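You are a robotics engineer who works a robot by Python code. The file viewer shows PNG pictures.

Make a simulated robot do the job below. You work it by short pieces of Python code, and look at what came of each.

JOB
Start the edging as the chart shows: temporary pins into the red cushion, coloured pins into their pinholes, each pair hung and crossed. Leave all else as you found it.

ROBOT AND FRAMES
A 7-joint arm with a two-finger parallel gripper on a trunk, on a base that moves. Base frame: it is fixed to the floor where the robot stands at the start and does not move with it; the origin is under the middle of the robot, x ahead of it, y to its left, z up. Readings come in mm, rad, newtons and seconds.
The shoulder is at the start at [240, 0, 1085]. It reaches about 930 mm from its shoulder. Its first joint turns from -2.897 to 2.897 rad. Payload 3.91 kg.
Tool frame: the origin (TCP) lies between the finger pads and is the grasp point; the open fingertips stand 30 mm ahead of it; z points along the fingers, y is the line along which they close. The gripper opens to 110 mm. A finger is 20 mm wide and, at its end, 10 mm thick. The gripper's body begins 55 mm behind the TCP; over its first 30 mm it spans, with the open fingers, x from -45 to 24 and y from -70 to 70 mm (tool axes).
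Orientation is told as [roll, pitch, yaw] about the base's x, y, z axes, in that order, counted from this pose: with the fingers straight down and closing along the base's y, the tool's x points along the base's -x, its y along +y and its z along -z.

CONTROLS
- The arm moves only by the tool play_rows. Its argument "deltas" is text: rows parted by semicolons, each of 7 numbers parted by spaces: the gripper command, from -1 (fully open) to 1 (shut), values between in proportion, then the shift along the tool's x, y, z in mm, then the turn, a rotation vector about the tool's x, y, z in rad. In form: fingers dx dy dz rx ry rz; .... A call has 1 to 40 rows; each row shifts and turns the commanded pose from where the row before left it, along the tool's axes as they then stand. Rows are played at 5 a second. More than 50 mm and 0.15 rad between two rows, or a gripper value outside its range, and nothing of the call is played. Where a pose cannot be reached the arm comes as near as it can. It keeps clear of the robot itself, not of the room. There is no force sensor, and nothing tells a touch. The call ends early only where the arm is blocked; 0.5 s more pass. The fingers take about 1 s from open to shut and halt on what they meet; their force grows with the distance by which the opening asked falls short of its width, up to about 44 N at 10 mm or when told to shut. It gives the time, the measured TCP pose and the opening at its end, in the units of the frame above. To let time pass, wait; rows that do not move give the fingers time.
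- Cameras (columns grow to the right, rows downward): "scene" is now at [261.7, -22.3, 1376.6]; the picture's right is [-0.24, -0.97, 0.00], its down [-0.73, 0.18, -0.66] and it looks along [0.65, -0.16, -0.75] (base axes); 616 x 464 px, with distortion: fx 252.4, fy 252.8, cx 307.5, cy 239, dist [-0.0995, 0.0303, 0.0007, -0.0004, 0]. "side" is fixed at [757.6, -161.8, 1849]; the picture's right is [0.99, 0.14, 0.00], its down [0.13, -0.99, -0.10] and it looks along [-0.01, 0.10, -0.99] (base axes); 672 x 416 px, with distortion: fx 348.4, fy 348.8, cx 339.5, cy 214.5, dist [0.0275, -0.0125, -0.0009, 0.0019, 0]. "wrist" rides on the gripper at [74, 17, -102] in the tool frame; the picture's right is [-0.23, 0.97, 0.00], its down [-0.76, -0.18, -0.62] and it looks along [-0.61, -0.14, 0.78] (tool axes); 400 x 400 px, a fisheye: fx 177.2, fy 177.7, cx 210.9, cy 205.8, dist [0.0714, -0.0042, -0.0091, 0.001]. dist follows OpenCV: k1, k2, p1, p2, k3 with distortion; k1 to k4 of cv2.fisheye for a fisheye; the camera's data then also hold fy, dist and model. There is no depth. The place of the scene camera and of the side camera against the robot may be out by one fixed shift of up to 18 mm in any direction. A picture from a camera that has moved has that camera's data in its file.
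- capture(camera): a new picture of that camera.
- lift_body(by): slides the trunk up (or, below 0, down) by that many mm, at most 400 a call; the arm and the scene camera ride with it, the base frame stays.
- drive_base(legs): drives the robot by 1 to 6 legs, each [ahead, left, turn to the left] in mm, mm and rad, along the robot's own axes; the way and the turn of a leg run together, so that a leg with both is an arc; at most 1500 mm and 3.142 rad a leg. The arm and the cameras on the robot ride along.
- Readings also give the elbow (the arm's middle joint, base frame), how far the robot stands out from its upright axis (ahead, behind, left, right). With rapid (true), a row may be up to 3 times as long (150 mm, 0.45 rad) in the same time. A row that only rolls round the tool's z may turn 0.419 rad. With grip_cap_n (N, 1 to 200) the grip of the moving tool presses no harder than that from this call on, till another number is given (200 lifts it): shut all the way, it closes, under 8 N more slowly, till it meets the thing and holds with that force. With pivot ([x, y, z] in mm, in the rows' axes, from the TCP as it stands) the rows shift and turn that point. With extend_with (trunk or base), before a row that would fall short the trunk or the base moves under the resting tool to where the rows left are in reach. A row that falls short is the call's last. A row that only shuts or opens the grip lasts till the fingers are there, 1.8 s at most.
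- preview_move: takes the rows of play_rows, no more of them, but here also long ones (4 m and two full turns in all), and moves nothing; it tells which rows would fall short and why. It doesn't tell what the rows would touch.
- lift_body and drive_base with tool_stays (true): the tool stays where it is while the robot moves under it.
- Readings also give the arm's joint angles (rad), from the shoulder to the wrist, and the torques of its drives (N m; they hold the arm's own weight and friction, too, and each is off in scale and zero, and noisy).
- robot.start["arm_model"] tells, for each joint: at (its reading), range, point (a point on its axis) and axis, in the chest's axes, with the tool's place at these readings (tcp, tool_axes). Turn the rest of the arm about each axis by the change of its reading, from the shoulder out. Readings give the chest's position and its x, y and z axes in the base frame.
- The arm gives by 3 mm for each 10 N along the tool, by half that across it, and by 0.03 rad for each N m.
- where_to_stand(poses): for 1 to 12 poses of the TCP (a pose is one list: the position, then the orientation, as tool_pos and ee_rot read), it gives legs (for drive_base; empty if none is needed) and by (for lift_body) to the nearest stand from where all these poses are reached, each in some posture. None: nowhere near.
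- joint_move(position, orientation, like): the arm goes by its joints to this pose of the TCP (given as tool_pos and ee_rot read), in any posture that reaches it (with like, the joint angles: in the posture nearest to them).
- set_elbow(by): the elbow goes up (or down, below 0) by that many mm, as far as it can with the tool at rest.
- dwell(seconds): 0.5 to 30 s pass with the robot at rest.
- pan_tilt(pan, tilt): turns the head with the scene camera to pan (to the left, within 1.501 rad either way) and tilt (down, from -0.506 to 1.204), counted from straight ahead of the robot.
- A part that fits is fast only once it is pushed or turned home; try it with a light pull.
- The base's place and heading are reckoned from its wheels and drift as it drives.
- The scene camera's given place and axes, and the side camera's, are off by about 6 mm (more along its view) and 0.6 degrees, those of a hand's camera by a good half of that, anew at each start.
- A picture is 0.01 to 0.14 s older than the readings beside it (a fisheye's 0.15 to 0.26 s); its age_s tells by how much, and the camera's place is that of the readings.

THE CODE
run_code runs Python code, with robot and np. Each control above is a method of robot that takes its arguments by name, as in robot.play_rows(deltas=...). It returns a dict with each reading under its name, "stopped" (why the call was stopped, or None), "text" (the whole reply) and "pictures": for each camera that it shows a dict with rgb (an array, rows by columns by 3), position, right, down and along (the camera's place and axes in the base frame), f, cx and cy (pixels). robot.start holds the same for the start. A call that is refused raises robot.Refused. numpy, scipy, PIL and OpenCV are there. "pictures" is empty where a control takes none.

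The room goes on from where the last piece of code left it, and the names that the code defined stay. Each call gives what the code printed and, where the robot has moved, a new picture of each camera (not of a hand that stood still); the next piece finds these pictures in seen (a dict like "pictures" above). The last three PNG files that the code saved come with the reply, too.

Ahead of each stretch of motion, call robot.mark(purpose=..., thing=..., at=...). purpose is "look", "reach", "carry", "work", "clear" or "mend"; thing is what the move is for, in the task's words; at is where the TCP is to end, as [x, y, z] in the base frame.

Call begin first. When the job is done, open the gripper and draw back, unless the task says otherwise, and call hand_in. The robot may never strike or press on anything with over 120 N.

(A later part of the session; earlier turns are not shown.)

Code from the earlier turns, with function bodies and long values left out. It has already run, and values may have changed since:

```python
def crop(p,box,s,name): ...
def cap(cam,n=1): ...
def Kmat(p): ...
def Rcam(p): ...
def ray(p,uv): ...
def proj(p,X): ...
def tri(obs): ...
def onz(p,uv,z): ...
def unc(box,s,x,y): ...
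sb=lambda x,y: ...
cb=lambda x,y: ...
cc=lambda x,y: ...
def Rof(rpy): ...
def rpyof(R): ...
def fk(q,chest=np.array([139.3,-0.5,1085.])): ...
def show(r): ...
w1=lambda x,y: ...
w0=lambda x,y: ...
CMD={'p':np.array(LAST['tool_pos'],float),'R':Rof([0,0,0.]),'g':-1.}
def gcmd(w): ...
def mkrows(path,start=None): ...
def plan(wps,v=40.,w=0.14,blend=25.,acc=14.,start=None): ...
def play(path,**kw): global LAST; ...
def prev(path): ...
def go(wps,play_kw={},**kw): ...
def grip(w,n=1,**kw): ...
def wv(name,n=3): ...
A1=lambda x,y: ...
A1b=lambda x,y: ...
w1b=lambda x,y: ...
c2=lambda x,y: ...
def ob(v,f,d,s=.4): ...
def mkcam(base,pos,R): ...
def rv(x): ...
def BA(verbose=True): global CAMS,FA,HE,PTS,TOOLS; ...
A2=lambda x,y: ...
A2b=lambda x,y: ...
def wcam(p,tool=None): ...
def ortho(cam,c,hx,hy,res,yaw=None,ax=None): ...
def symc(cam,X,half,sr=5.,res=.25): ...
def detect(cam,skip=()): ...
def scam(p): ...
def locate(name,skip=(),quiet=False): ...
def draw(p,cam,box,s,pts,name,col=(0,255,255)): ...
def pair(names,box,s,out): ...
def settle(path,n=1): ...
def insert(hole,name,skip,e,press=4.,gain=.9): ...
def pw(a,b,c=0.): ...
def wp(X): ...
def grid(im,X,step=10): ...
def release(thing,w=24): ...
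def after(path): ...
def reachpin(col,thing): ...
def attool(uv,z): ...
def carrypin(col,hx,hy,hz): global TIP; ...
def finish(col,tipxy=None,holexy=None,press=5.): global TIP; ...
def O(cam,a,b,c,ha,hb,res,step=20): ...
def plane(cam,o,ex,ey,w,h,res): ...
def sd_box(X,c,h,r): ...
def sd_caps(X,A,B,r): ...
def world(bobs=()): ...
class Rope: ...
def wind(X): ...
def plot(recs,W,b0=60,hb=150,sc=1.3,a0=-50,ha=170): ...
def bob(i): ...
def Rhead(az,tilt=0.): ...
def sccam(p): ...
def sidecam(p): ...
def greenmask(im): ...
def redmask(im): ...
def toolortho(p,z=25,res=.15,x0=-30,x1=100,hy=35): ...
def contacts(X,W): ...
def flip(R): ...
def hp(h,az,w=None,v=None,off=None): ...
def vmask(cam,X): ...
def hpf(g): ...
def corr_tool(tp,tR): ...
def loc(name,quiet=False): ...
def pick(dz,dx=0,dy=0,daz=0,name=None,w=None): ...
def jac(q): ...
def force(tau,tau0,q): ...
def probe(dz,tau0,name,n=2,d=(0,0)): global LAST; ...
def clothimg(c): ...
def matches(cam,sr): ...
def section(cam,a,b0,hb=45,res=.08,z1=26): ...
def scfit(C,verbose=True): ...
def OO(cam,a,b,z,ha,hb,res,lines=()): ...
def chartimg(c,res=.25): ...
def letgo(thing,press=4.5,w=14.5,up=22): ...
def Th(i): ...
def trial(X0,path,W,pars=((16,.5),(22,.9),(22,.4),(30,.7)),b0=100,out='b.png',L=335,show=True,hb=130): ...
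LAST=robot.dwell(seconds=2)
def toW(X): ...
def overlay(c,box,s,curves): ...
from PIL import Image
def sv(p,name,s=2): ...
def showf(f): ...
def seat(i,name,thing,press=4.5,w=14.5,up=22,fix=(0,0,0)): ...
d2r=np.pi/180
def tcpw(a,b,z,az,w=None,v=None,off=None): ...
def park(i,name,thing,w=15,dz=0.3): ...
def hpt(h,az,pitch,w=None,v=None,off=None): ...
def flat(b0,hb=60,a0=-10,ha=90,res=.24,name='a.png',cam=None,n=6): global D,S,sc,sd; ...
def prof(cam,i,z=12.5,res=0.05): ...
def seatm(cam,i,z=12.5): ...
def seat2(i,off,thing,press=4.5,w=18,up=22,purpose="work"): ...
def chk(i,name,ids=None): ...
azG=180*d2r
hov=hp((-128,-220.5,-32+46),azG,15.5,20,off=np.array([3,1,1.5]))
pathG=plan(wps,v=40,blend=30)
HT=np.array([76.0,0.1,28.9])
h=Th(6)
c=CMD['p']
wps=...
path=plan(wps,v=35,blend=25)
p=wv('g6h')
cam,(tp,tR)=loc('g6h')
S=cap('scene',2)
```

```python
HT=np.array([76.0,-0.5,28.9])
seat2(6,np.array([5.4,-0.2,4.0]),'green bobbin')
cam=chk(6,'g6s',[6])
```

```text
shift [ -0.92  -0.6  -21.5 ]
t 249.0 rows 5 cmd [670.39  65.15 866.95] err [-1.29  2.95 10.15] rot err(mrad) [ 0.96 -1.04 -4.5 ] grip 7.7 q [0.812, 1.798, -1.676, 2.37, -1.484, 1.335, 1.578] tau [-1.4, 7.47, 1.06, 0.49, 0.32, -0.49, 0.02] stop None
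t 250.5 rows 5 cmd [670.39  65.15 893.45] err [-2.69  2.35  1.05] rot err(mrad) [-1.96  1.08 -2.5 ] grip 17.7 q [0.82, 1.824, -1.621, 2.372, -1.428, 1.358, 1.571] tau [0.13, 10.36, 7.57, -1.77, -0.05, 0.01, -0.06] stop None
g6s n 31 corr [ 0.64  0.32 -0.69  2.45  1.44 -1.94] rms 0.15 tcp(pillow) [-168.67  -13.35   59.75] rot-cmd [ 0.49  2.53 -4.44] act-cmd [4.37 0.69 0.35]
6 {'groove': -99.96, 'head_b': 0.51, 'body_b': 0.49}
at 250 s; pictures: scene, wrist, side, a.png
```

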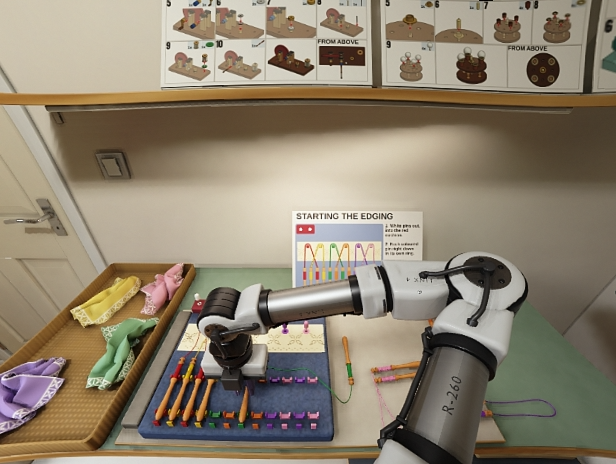

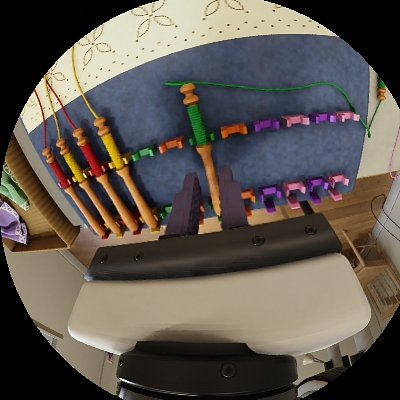

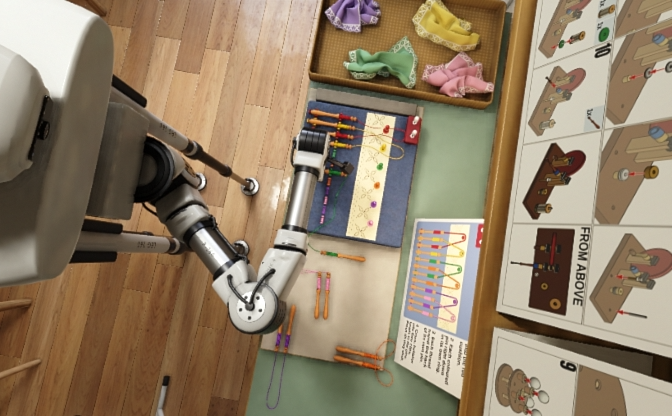

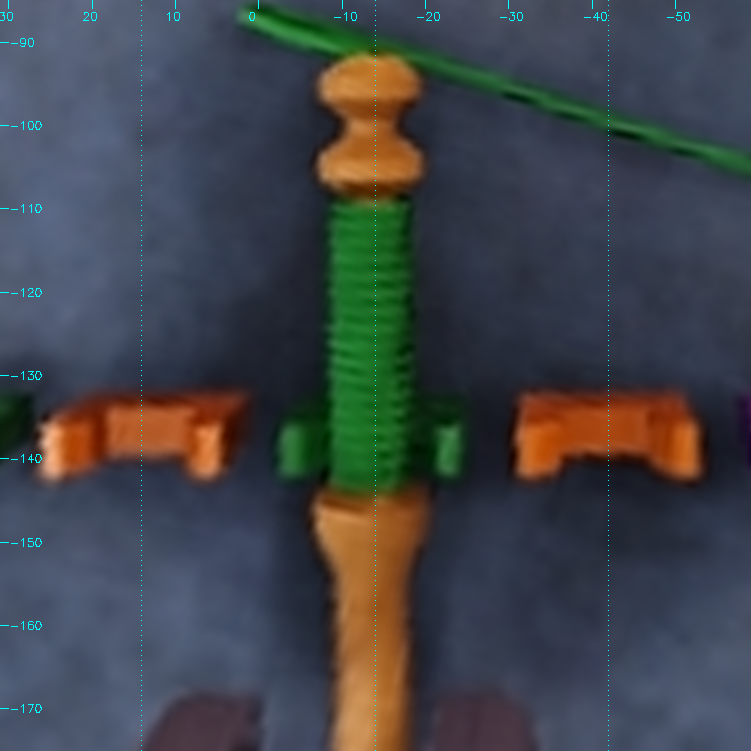

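```python
cg=np.array([781.41,-147.36,829.35])+(pw(0,-25.2,0)-pw(0,0,0))
RG=Rhead(azG)
wps=[tcpw(-160,-35,95,6*d2r,17,30),tcpw(-110,-150,115,90*d2r,17,45),(cg+[-8,8,85],Rhead(172*d2r),17,40),(cg+[0,0,28],RG,17,20)]
path=plan(wps,v=40,blend=30)
robot.mark(purpose="reach",thing="second green bobbin",at=list(cg))
play(settle(path,1))
p=wv('g2h'); cam,(tp,tR)=loc('g2h')
Image.fromarray(toolortho(p,26.5+28,0.16,-30,110,45)).save('a.png')
print(wp(np.array(LAST['tool_pos'])))
```

```text
t 256.6 rows 29 cmd [ 780.43 -172.54  857.35] err [-3.73 -0.06  1.85] rot err(mrad) [-7.84  4.31 -0.89] grip 17.7 q [1.286, 1.518, -1.588, 2.026, -1.627, 1.585, -2.365] tau [-0.64, 12.73, 9.1, 0.42, -0.13, -0.1, 0.01] stop None
g2h n 17 corr [ 4.07  1.62 -0.5  -0.22  2.87  1.19] rms 0.06 tcp(pillow) [ -53.48 -245.87   24.66] rot-cmd [-8.06  7.18  0.32] act-cmd [0.34 1.54 1.36]
[ -57.48 -247.62   25.15]
at 257 s; pictures: scene, wrist, side, a.png
```

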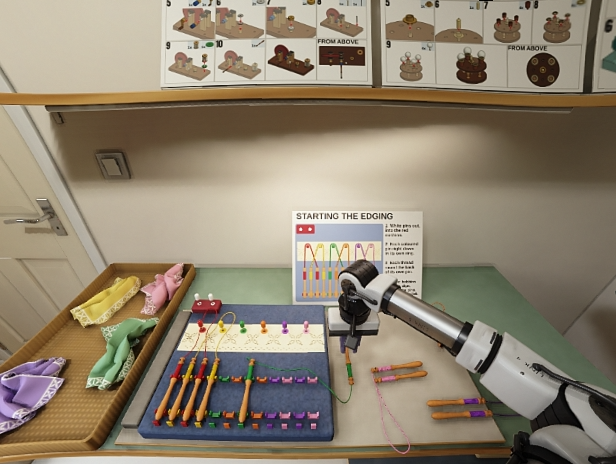

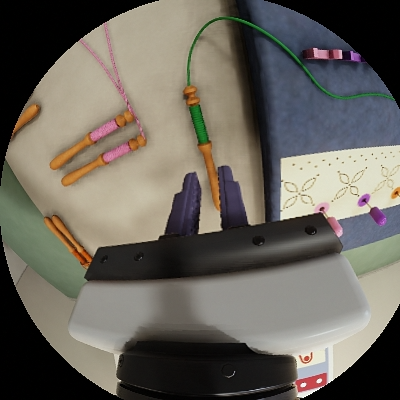

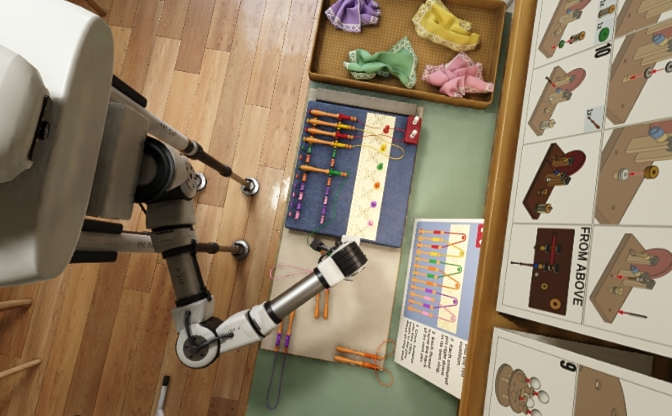

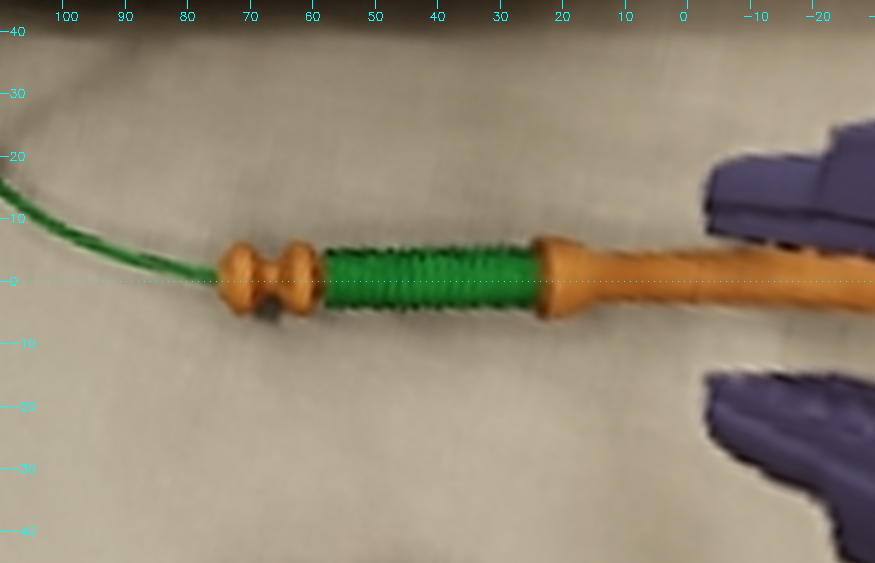

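```python
pick(29,dx=-0.7,dy=0.4,daz=0,name='g2g')
HT=np.array([76.0,0,28.9]); OFF=np.array([4.5,0,1.0])
c=CMD['p']
wps=[(c+[0,0,45],CMD['R'],None,20),hp((-112,-222,125),140*d2r,None,35),hp((-90,-150,210),90*d2r,None,35),hp((-68,-60,272),35*d2r,None,30),hp((-56,-8,302),0,None,22)]
path=plan(wps,v=30,blend=25)
print(len(path))
robot.mark(purpose="carry",thing="green thread round the back of the green pin",at=list(wps[-1][0]))
play(settle(path,2))
p=cap('wrist',1); S=cap('scene',1); D=cap('side',1)
crop(p,(130,10,290,170),5,'b.png'); crop(S,(180,230,340,400),5,'c.png')
```

```text
t 259.1 rows 6 cmd [ 781.14 -172.17  828.35] err [-0.74  2.47  1.25] rot err(mrad) [-4.8   5.19  0.11] grip 8.1 q [1.279, 1.487, -1.644, 2.014, -1.679, 1.548, -2.365] tau [-0.01, 13.36, 9.34, 0.48, 0.03, 0.0, -0.02] stop None
27
t 265.0 rows 29 cmd [ 707.11   69.75 1163.95] err [-3.41  2.05  0.35] rot err(mrad) [-1.92  2.08 -2.5 ] grip 8.1 q [0.82, 2.075, -1.091, 1.932, -0.915, 1.782, 1.349] tau [0.62, 9.69, 7.73, -4.23, -0.09, -0.07, -0.05] stop None
at 265 s; pictures: scene, wrist, side, a.png, b.png, c.png
```

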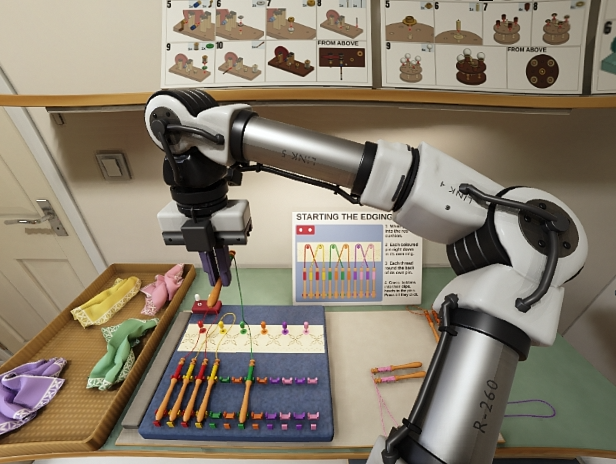

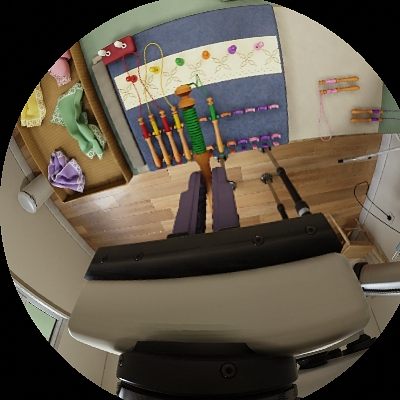

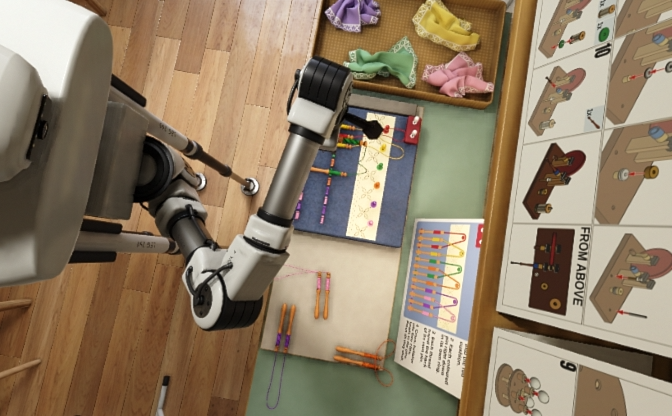

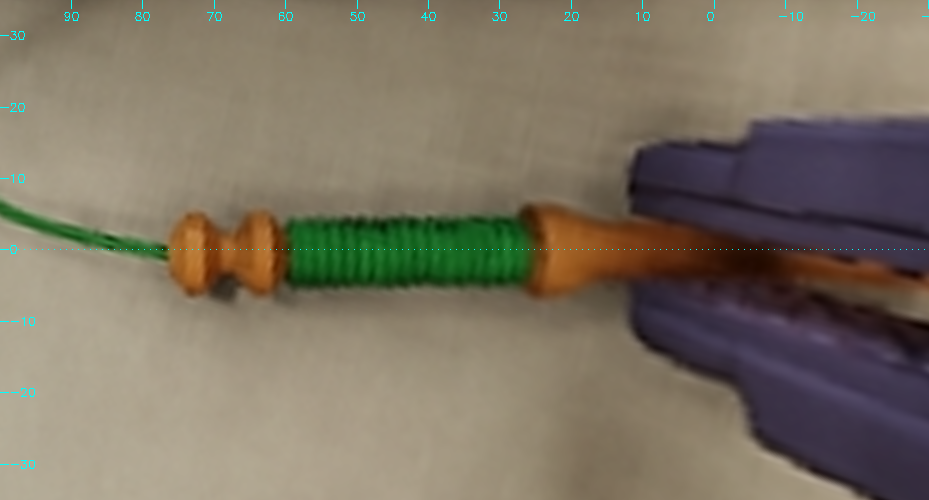

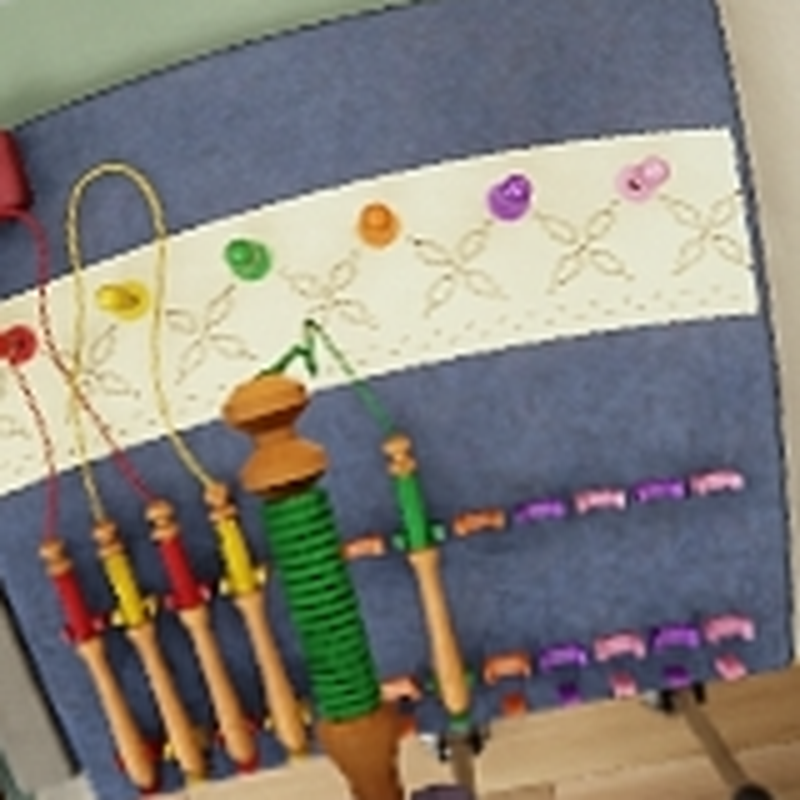

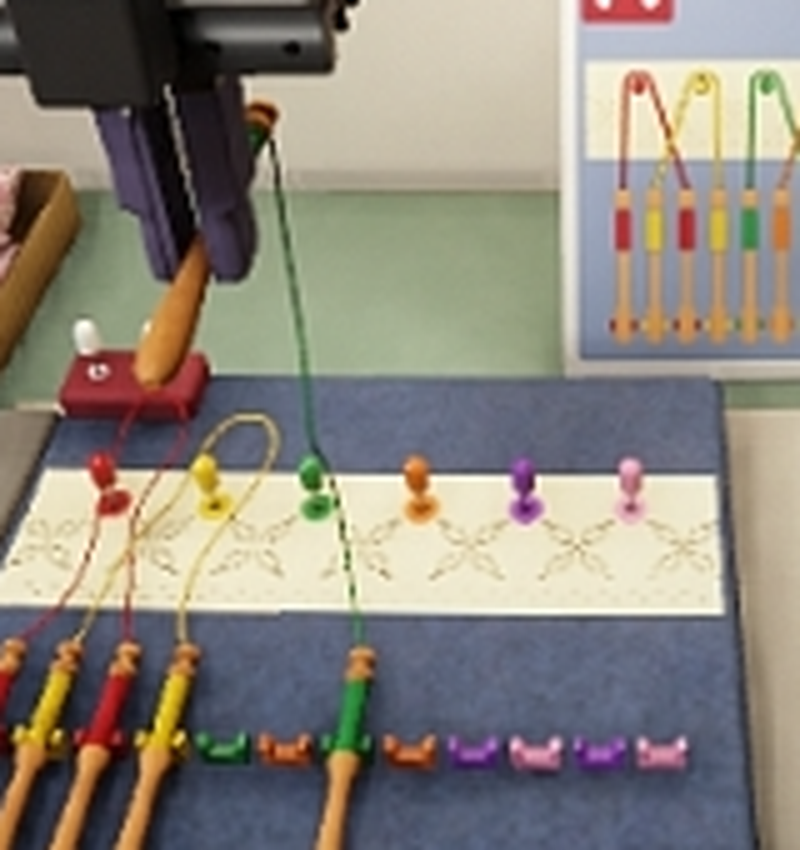

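```python
HT=np.array([76.4,-0.5,28.9])
h0=Th(4)
wps=[hp((9,2,247),0,None,20),hp((44,3,180),0,None,14),hp((33,62,152),0,None,17),hp((-12,77,100),0,None,19),hp((-60,63,55),0,None,19),hp((h0[0],h0[1],h0[2]+20),0,None,14,off=np.array([4.8,0.8,2.5]))]
path=plan(wps,v=20,blend=12)
print(len(path))
robot.mark(purpose="carry",thing="green bobbin round the green pin to its left-hand clip",at=list(wps[-1][0]-[0,0,20]))
play(settle(path,1))
p=wv('g4h')
cam,(tp,tR)=loc('g4h')
print(wp(tp+tR@HT), h0)
flat(28,cam=cam)
Image.fromarray(toolortho(p,24.5)).save('b.png')
for j in (3,6): print(j,seatm(cam,j)[0])
```

```text
26
t 270.8 rows 27 cmd [672.78 120.12 892.95] err [-1.58  1.98  1.35] rot err(mrad) [ 0.08  2.   -0.5 ] grip 7.8 q [0.639, 1.806, -1.635, 2.292, -1.433, 1.368, 1.669] tau [0.08, 11.1, 8.11, -1.74, -0.08, -0.05, 0.0] stop None
g4h n 33 corr [ 3.01  1.81  1.6   0.47 -0.09 -0.4 ] rms 0.13 tcp(pillow) [-164.99   42.93   61.84] rot-cmd [ 0.55  1.91 -0.89] act-cmd [7.85 1.81 2.94]
[-88.65  43.38  32.8 ] [-91.6  42.3  12.5]
scene fit 8 [ 0.25  0.05 -0.3   0.27  0.16 -0.32] 0.04785702364811986
3 {'groove': np.float64(-100.0), 'head_b': np.float64(-0.26), 'body_b': np.float64(-0.29)}
6 {'groove': np.float64(-100.01), 'head_b': np.float64(0.44), 'body_b': np.float64(0.24)}
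at 271 s; pictures: scene, wrist, side, a.png, b.png
```

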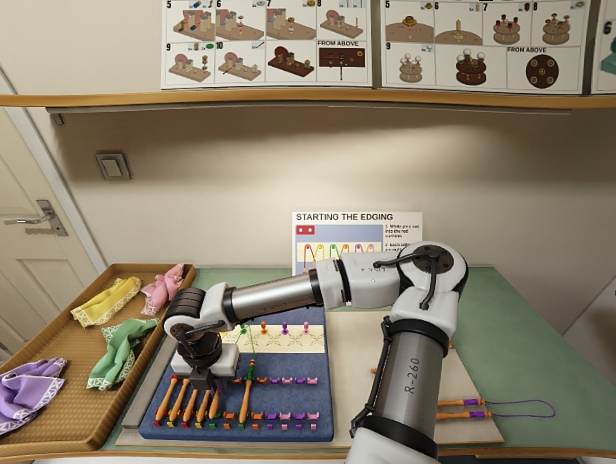

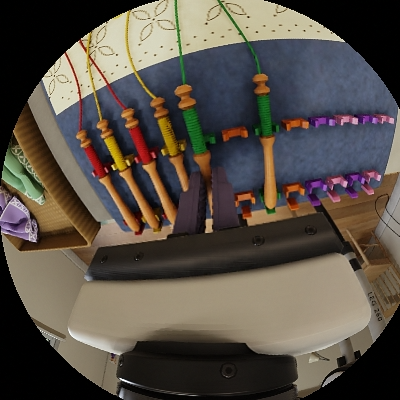

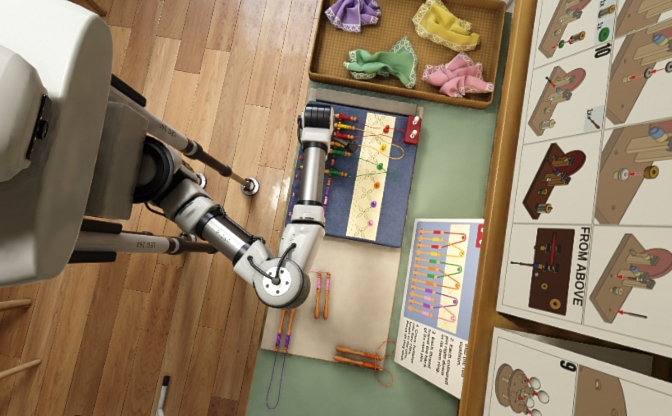

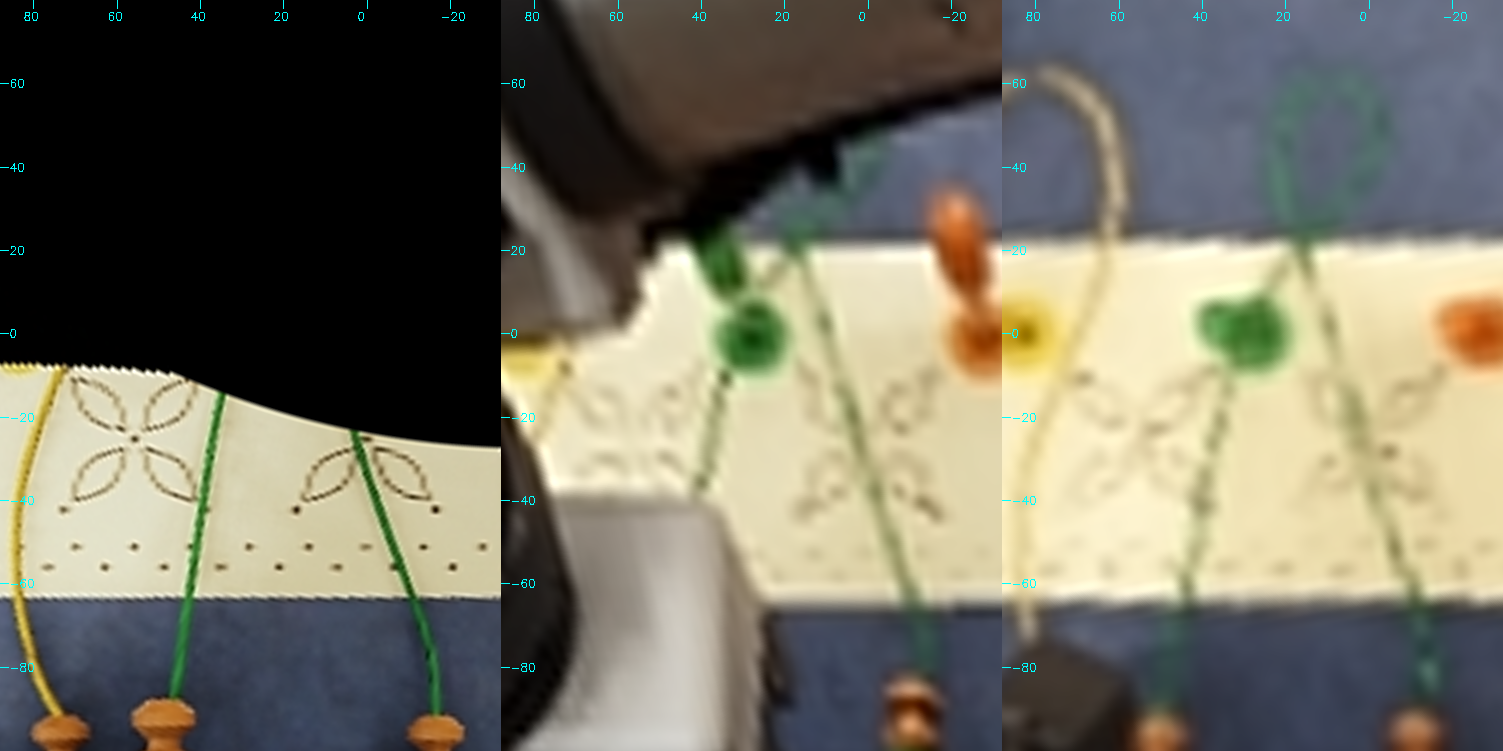

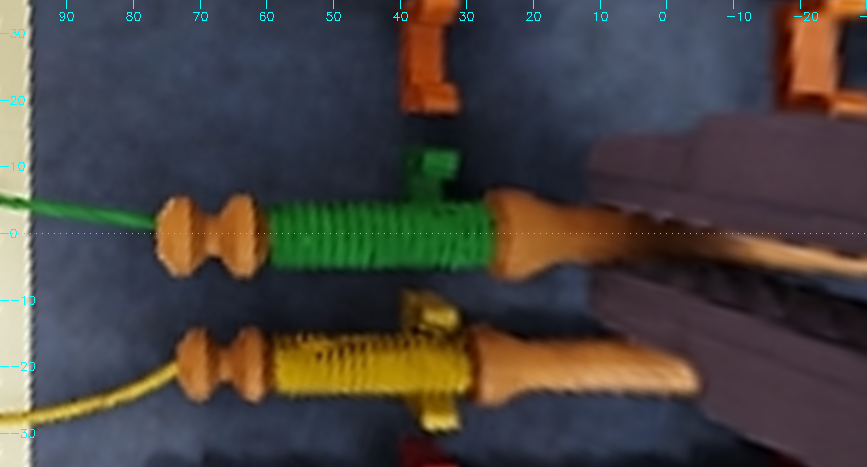

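```python
XGc=np.array([(-91.6,-13.7,12.5),(-62,-11,2),(-24,3,1),(0,10,1),(22,16,1),(42,23,1),(57,20,1),(63,10,1),(56,-2,1),(43,-4,1),(30,5,2),(20,17,3),(8,26,2),(0,31,1),(-15,35,1),(-45,40,4),(-70,42,16),(-88.6,43.4,32.8)],float)
print(np.linalg.norm(np.diff(XGc,axis=0),axis=1).sum())
Wg=world([bob(i) for i in (0,1,2,3,6)])
pm=[(-50,58,100),(0,55,205),(18,40,245),(42,42,190),(33,72,150),(-12,80,100),(-60,63,55),(-91.6,42.3,32),(-91.6,42.3,12.5)]
res=trial(XGc,pm,Wg,pars=((18,0.5),(24,0.9),(32,0.7)),b0=20,L=352,hb=110,out='a.png')
pm2=[(-45,62,100),(15,70,190),(30,72,200),(30,78,150),(-12,82,100),(-60,63,55),(-91.6,42.3,32),(-91.6,42.3,12.5)]
res=trial(XGc,pm2,Wg,pars=((18,0.5),(24,0.9),(32,0.7)),b0=20,L=352,hb=110,out='b.png')
```

```text
350.03678544622966
18 0.5 [0, 0, 1, 0, 0, 0] max a 56 max z 1 crossings [17, 80]
24 0.9 [0, 1, 1, 0, 0, 0] max a 56 max z 1 crossings [22, 87]
32 0.7 [0, 1, 1, 0, 0, 0] max a 54 max z 1 crossings [21, 91]
18 0.5 [0, 1, 1, 0, 0, 0] max a 43 max z 1 crossings [13, 99]
24 0.9 [0, 1, 1, 0, 0, 0] max a 49 max z 1 crossings [20, 95]
32 0.7 [0, 1, 1, 0, 0, 0] max a 50 max z 1 crossings [17, 98]
at 271 s; pictures: a.png, b.png
```

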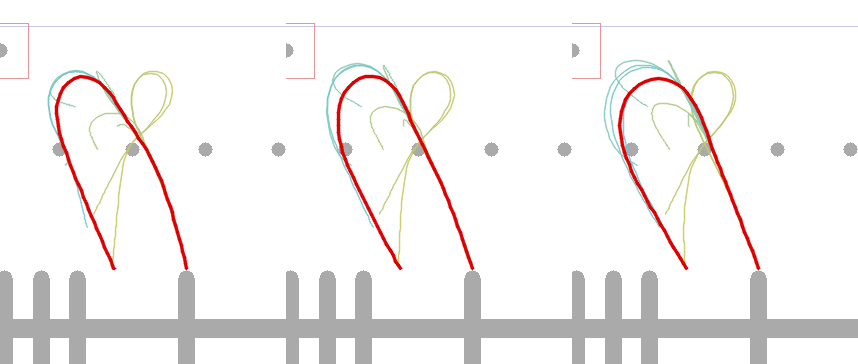

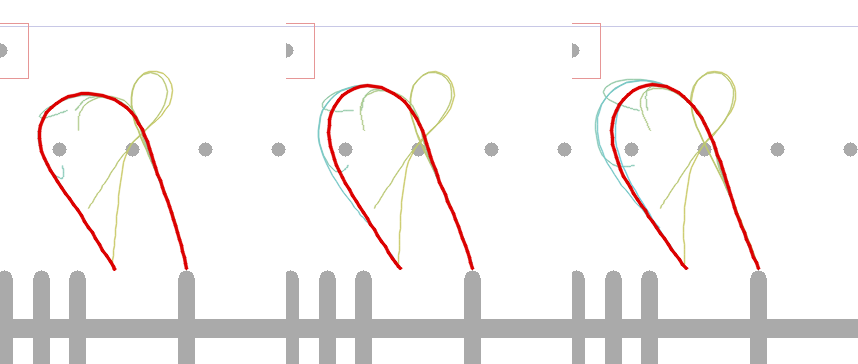

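```python
pm=[(-45,48,110),(0,32,225),(14,18,250),(43,18,185),(36,46,150),(-12,56,100),(-60,52,55),(-91.6,42.3,32),(-91.6,42.3,12.5)]
res=trial(XGc,pm,Wg,pars=((18,0.5),(24,0.9),(32,0.7)),b0=20,L=352,hb=110,out='a.png')
pm2=[(-45,48,110),(0,36,215),(25,26,225),(43,26,185),(36,50,150),(-12,58,100),(-60,52,55),(-91.6,42.3,32),(-91.6,42.3,12.5)]
res=trial(XGc,pm2,Wg,pars=((18,0.5),(24,0.9),(32,0.7)),b0=20,L=352,hb=110,out='b.png')
```

```text
18 0.5 [0, 0, 1, 0, 0, 0] max a 66 max z 1 crossings [17, 54]
24 0.9 [0, 0, 1, 0, 0, 0] max a 66 max z 1 crossings [21, 57]
32 0.7 [0, 0, 1, 0, 0, 0] max a 62 max z 1 crossings [17, 70]
18 0.5 [0, 0, 1, 0, 0, 0] max a 65 max z 1 crossings [18, 61]
24 0.9 [0, 0, 1, 0, 0, 0] max a 64 max z 1 crossings [23, 64]
32 0.7 [0, 0, 1, 0, 0, 0] max a 60 max z 1 crossings [20, 78]
at 271 s; pictures: a.png, b.png
```

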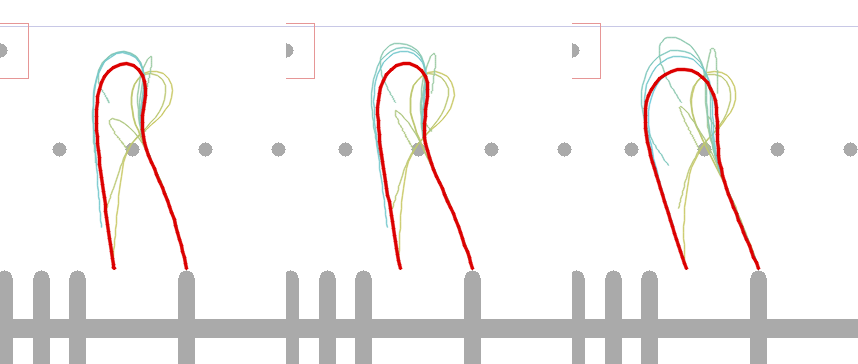

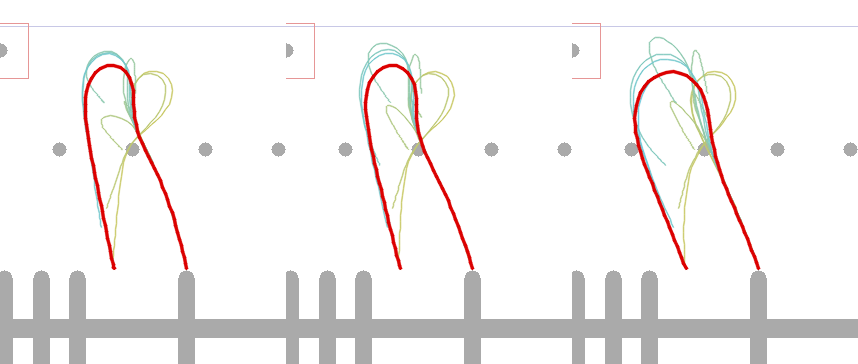

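```python
wps=[hp((-45,48,110),0,None,24),hp((0,32,225),0,None,24),hp((15,19,250),0,None,14),hp((43,20,186),0,None,18)]
path=plan(wps,v=22,blend=15)
print(len(path))
robot.mark(purpose="mend",thing="twisted curl in the green thread",at=list(wps[-1][0]))
play(path)
S=cap('scene',1); D=cap('side',1); Wv=cap('wrist',1)
crop(S,(170,230,340,400),5,'a.png'); crop(D,(330,110,450,230),7,'b.png'); crop(Wv,(110,20,310,220),4,'c.png')
```

```text
17
t 274.6 rows 17 cmd [ 806.7    93.38 1047.95] err [-1.8   2.32  1.25] rot err(mrad) [-1.85  4.07  0.51] grip 7.8 q [0.644, 1.927, -1.405, 1.798, -1.183, 1.644, 1.234] tau [0.62, 13.11, 8.99, -2.78, -0.16, -0.11, 0.0] stop None
at 275 s; pictures: scene, wrist, side, a.png, b.png, c.png
```

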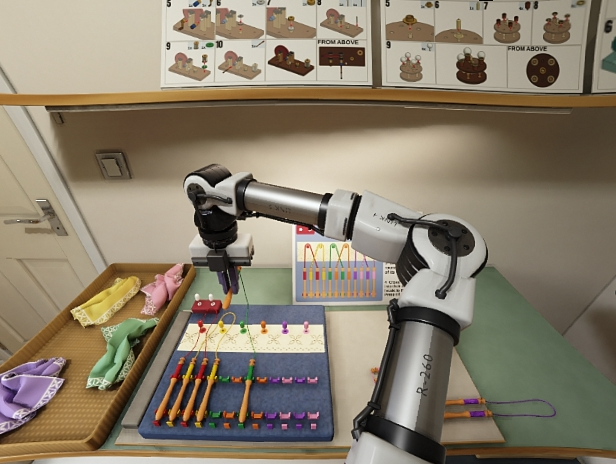

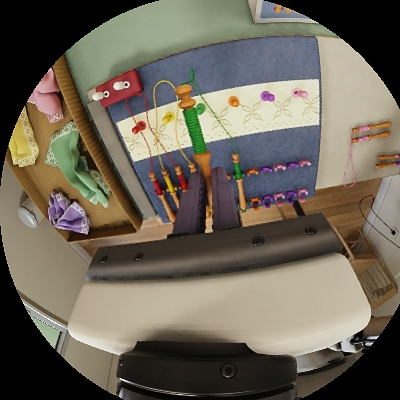

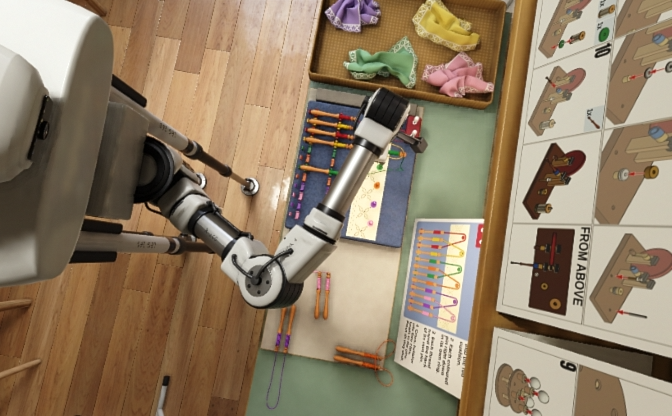

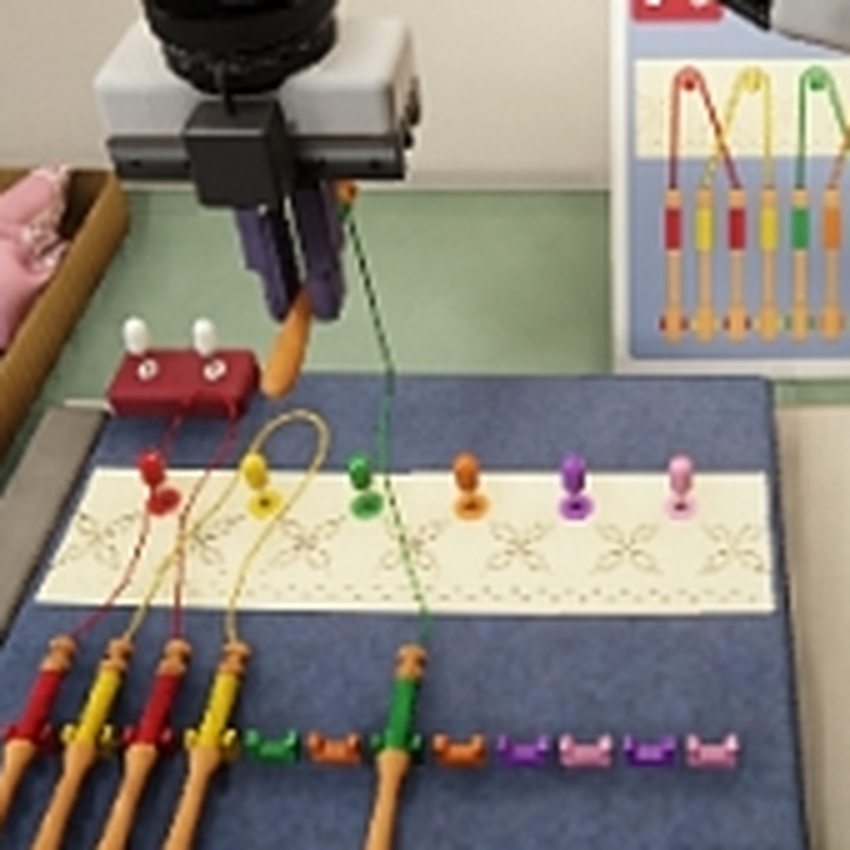

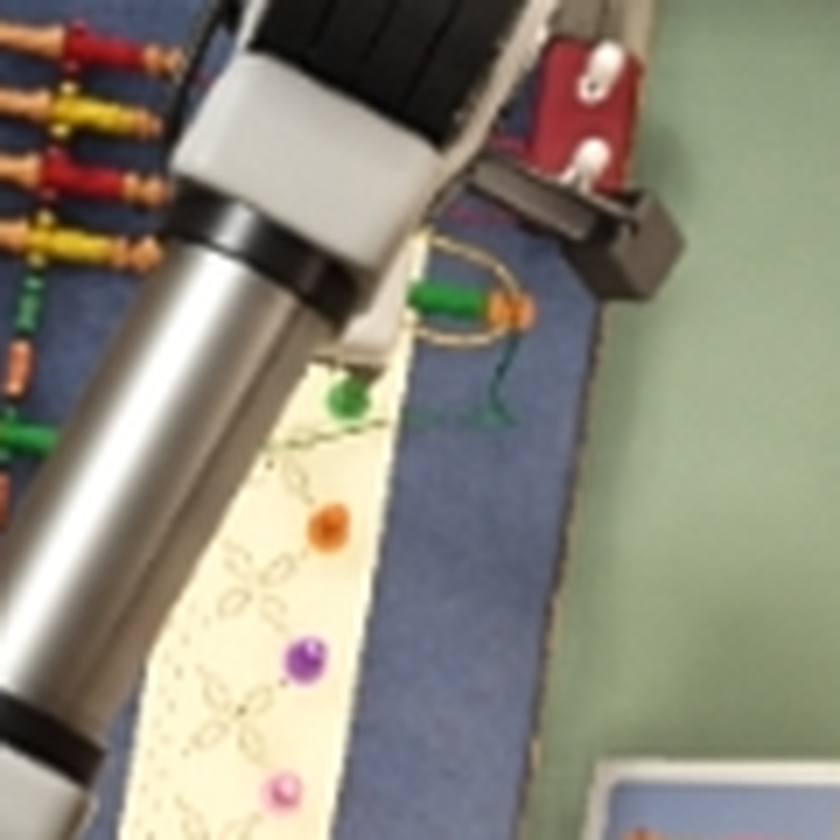

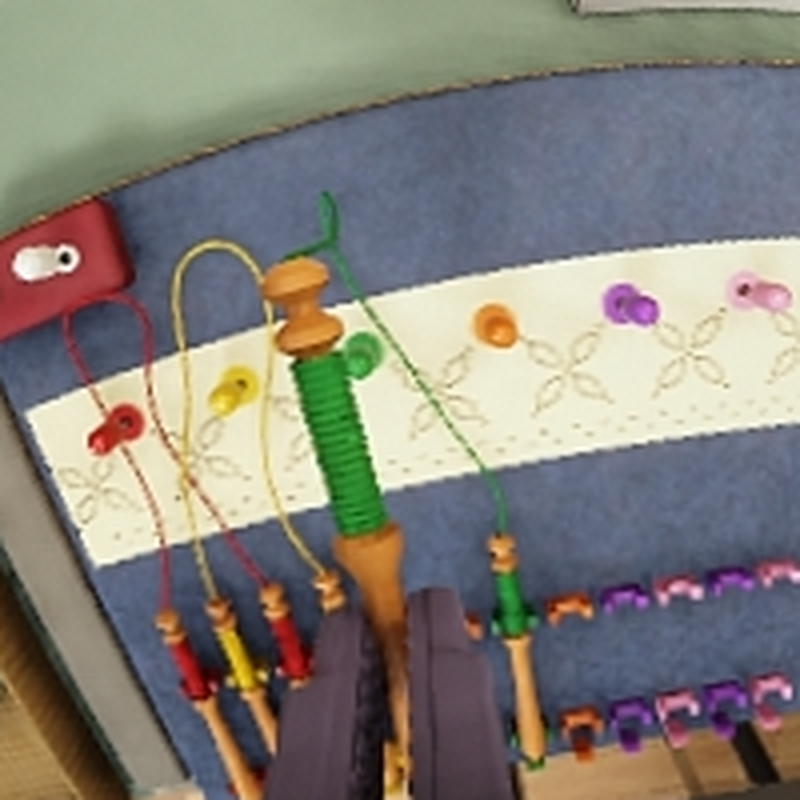

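```python
S=cap('scene',6); D=cap('side',6); Wv=wv('g4m',4)
cam,(tp,tR)=loc('g4m'); sc=scfit(S); sd=sidecam(D)
crop(S,(228,262,268,342),12,'a.png'); crop(D,(378,148,414,178),26,'b.png'); crop(Wv,(176,62,212,102),24,'c.png')
print(wp(tp+tR@HT))
```

```text
g4m n 39 corr [-1.39 -0.02  1.22  0.88 -0.41 -0.98] rms 0.06 tcp(pillow) [-34.68  19.78 216.36] rot-cmd [-0.97  3.66 -0.47] act-cmd [3.23 0.33 2.46]
scene fit 16 [-0.06  0.46  0.1  -0.58 -0.23 -0.5 ] 0.030846159059726944
[ 41.61  20.22 187.18]
at 275 s; pictures: a.png, b.png, c.png
```

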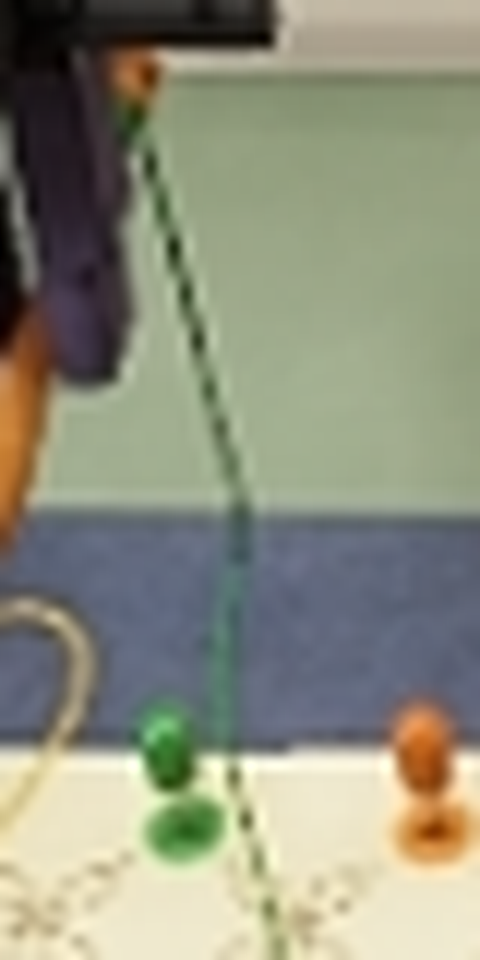

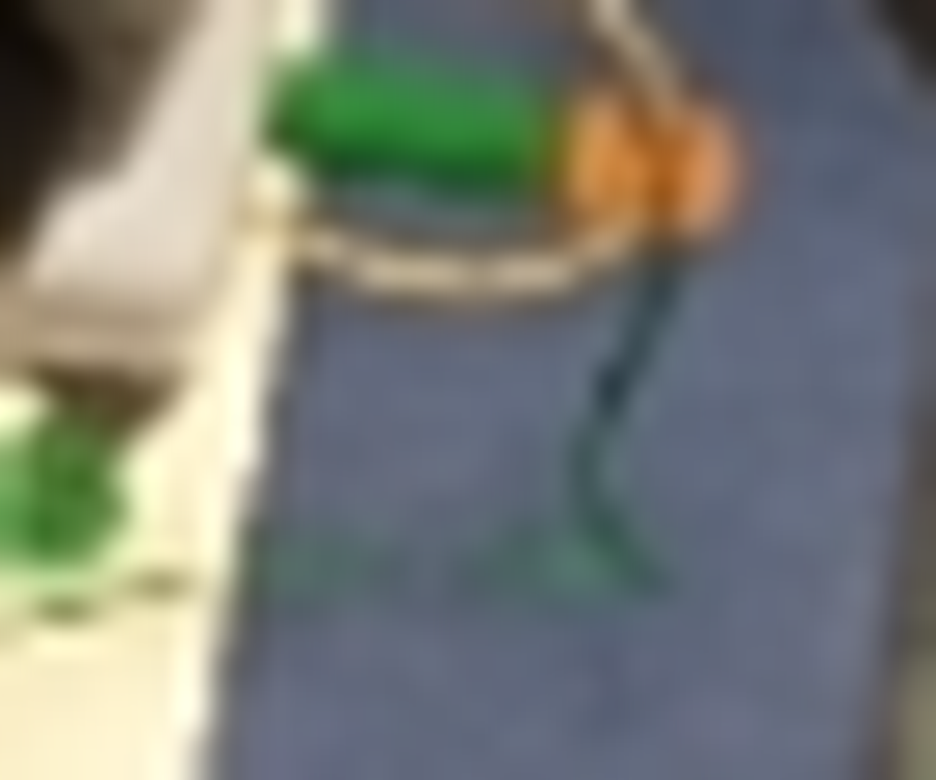

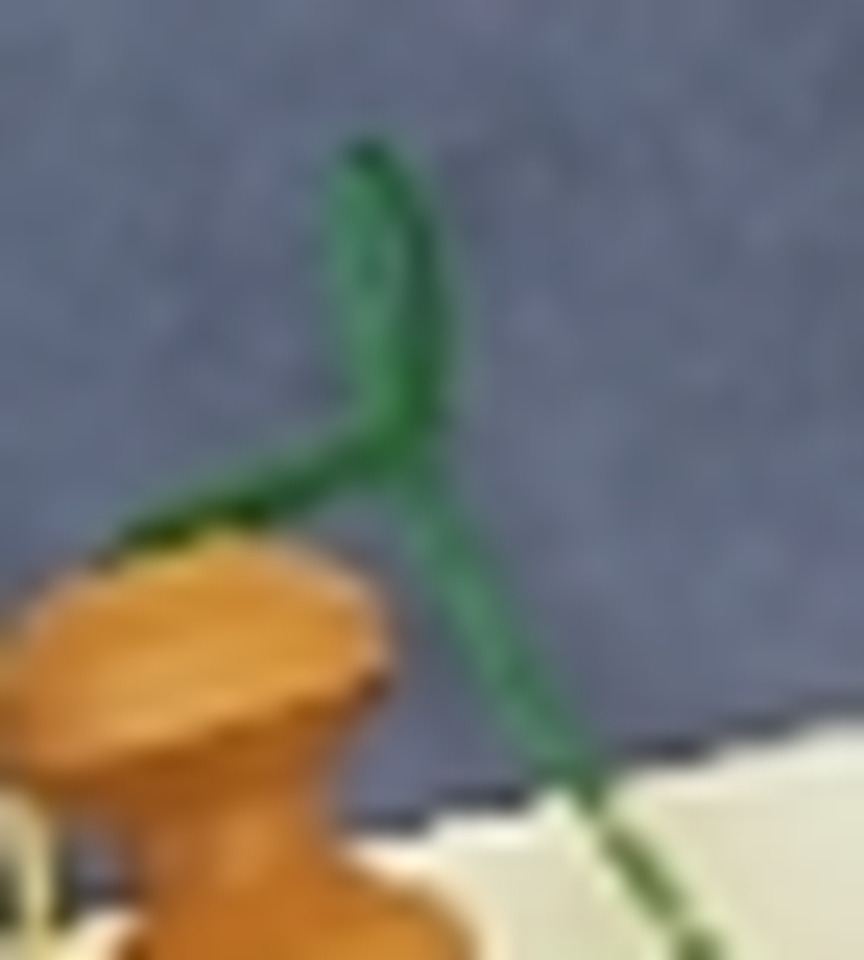

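```python
def t2(pairs):
    A=np.zeros((3,3)); B=np.zeros(3)
    for c,uv in pairs:
        r=ray(c,np.array(uv,float)-0.5)
        d=np.array(r[1] if isinstance(r,tuple) else r).ravel(); d=d/np.linalg.norm(d)
        o=np.array(c['position'],float)
        M=np.eye(3)-np.outer(d,d); A+=M; B+=M@o
    return wp(np.linalg.solve(A,B))
print(list(cam.keys()))
print(t2([(cam,(191.2,67.8)),(sd,(403.4,170.5))]), t2([(cam,(192.7,80.7)),(sd,(400.7,165.7))]))
```

```text
['f', 'fy', 'cx', 'cy', 'dist', 'model', 'rgb', 'position', 'right', 'down', 'along']
[66.99 25.2  19.87] [47.19 21.76 80.17]
at 275 s; pictures: none, as the robot has not moved
```

```python
X2=np.array([(-91.6,-13.7,12.5),(-68,-14,3),(-24,3,1),(0,14,1),(22,21,1),(45,26,2),(62,26,10),(67,25,22),(60,22,45),(48,22,75),(44,21,120),(41.6,20.2,187)],float)
print(np.linalg.norm(np.diff(X2,axis=0),axis=1).sum())
pm=[(34,62,180),(12,70,135),(-22,66,90),(-62,54,52),(-91.6,42.3,32),(-91.6,42.3,12.5)]
res=trial(X2,pm,Wg,pars=((14,0.9),(18,0.5),(24,0.9),(32,0.7)),b0=20,L=350,hb=110,out='a.png')
```

```text
346.30237500437937
14 0.9 [0, 0, 1, 0, 0, 0] max a 55 max z 1 crossings [16, 73]
18 0.5 [0, 0, 1, 0, 0, 0] max a 55 max z 1 crossings [17, 78]
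24 0.9 [0, 0, 1, 0, 0, 0] max a 57 max z 1 crossings [18, 79]
32 0.7 [0, 1, 1, 0, 0, 0] max a 54 max z 1 crossings [18, 87]
at 275 s; pictures: a.png
```

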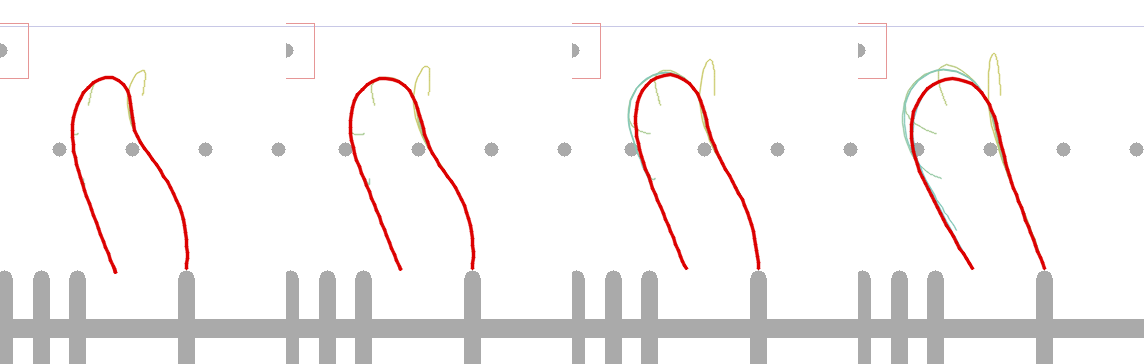

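```python
wps=[hp((37,58,180),0,None,16),hp((16,62,138),0,None,18)]
path=plan(wps,v=18,blend=12)
robot.mark(purpose="carry",thing="green thread round the back of the green pin",at=list(wps[-1][0]))
play(path)
S=cap('scene',1); D=cap('side',1); Wv=cap('wrist',1)
crop(S,(180,260,300,380),7,'a.png'); crop(D,(350,120,440,200),9,'b.png'); crop(Wv,(130,10,290,170),5,'c.png')
```

```text
t 276.4 rows 7 cmd [781.37 136.4  999.95] err [-0.57  3.5   0.65] rot err(mrad) [ 0.04  1.   -1.5 ] grip 7.8 q [0.56, 1.876, -1.477, 1.883, -1.251, 1.564, 1.374] tau [-0.5, 13.01, 9.01, -2.85, -0.12, -0.04, -0.05] stop None
at 277 s; pictures: scene, wrist, side, a.png, b.png, c.png
```

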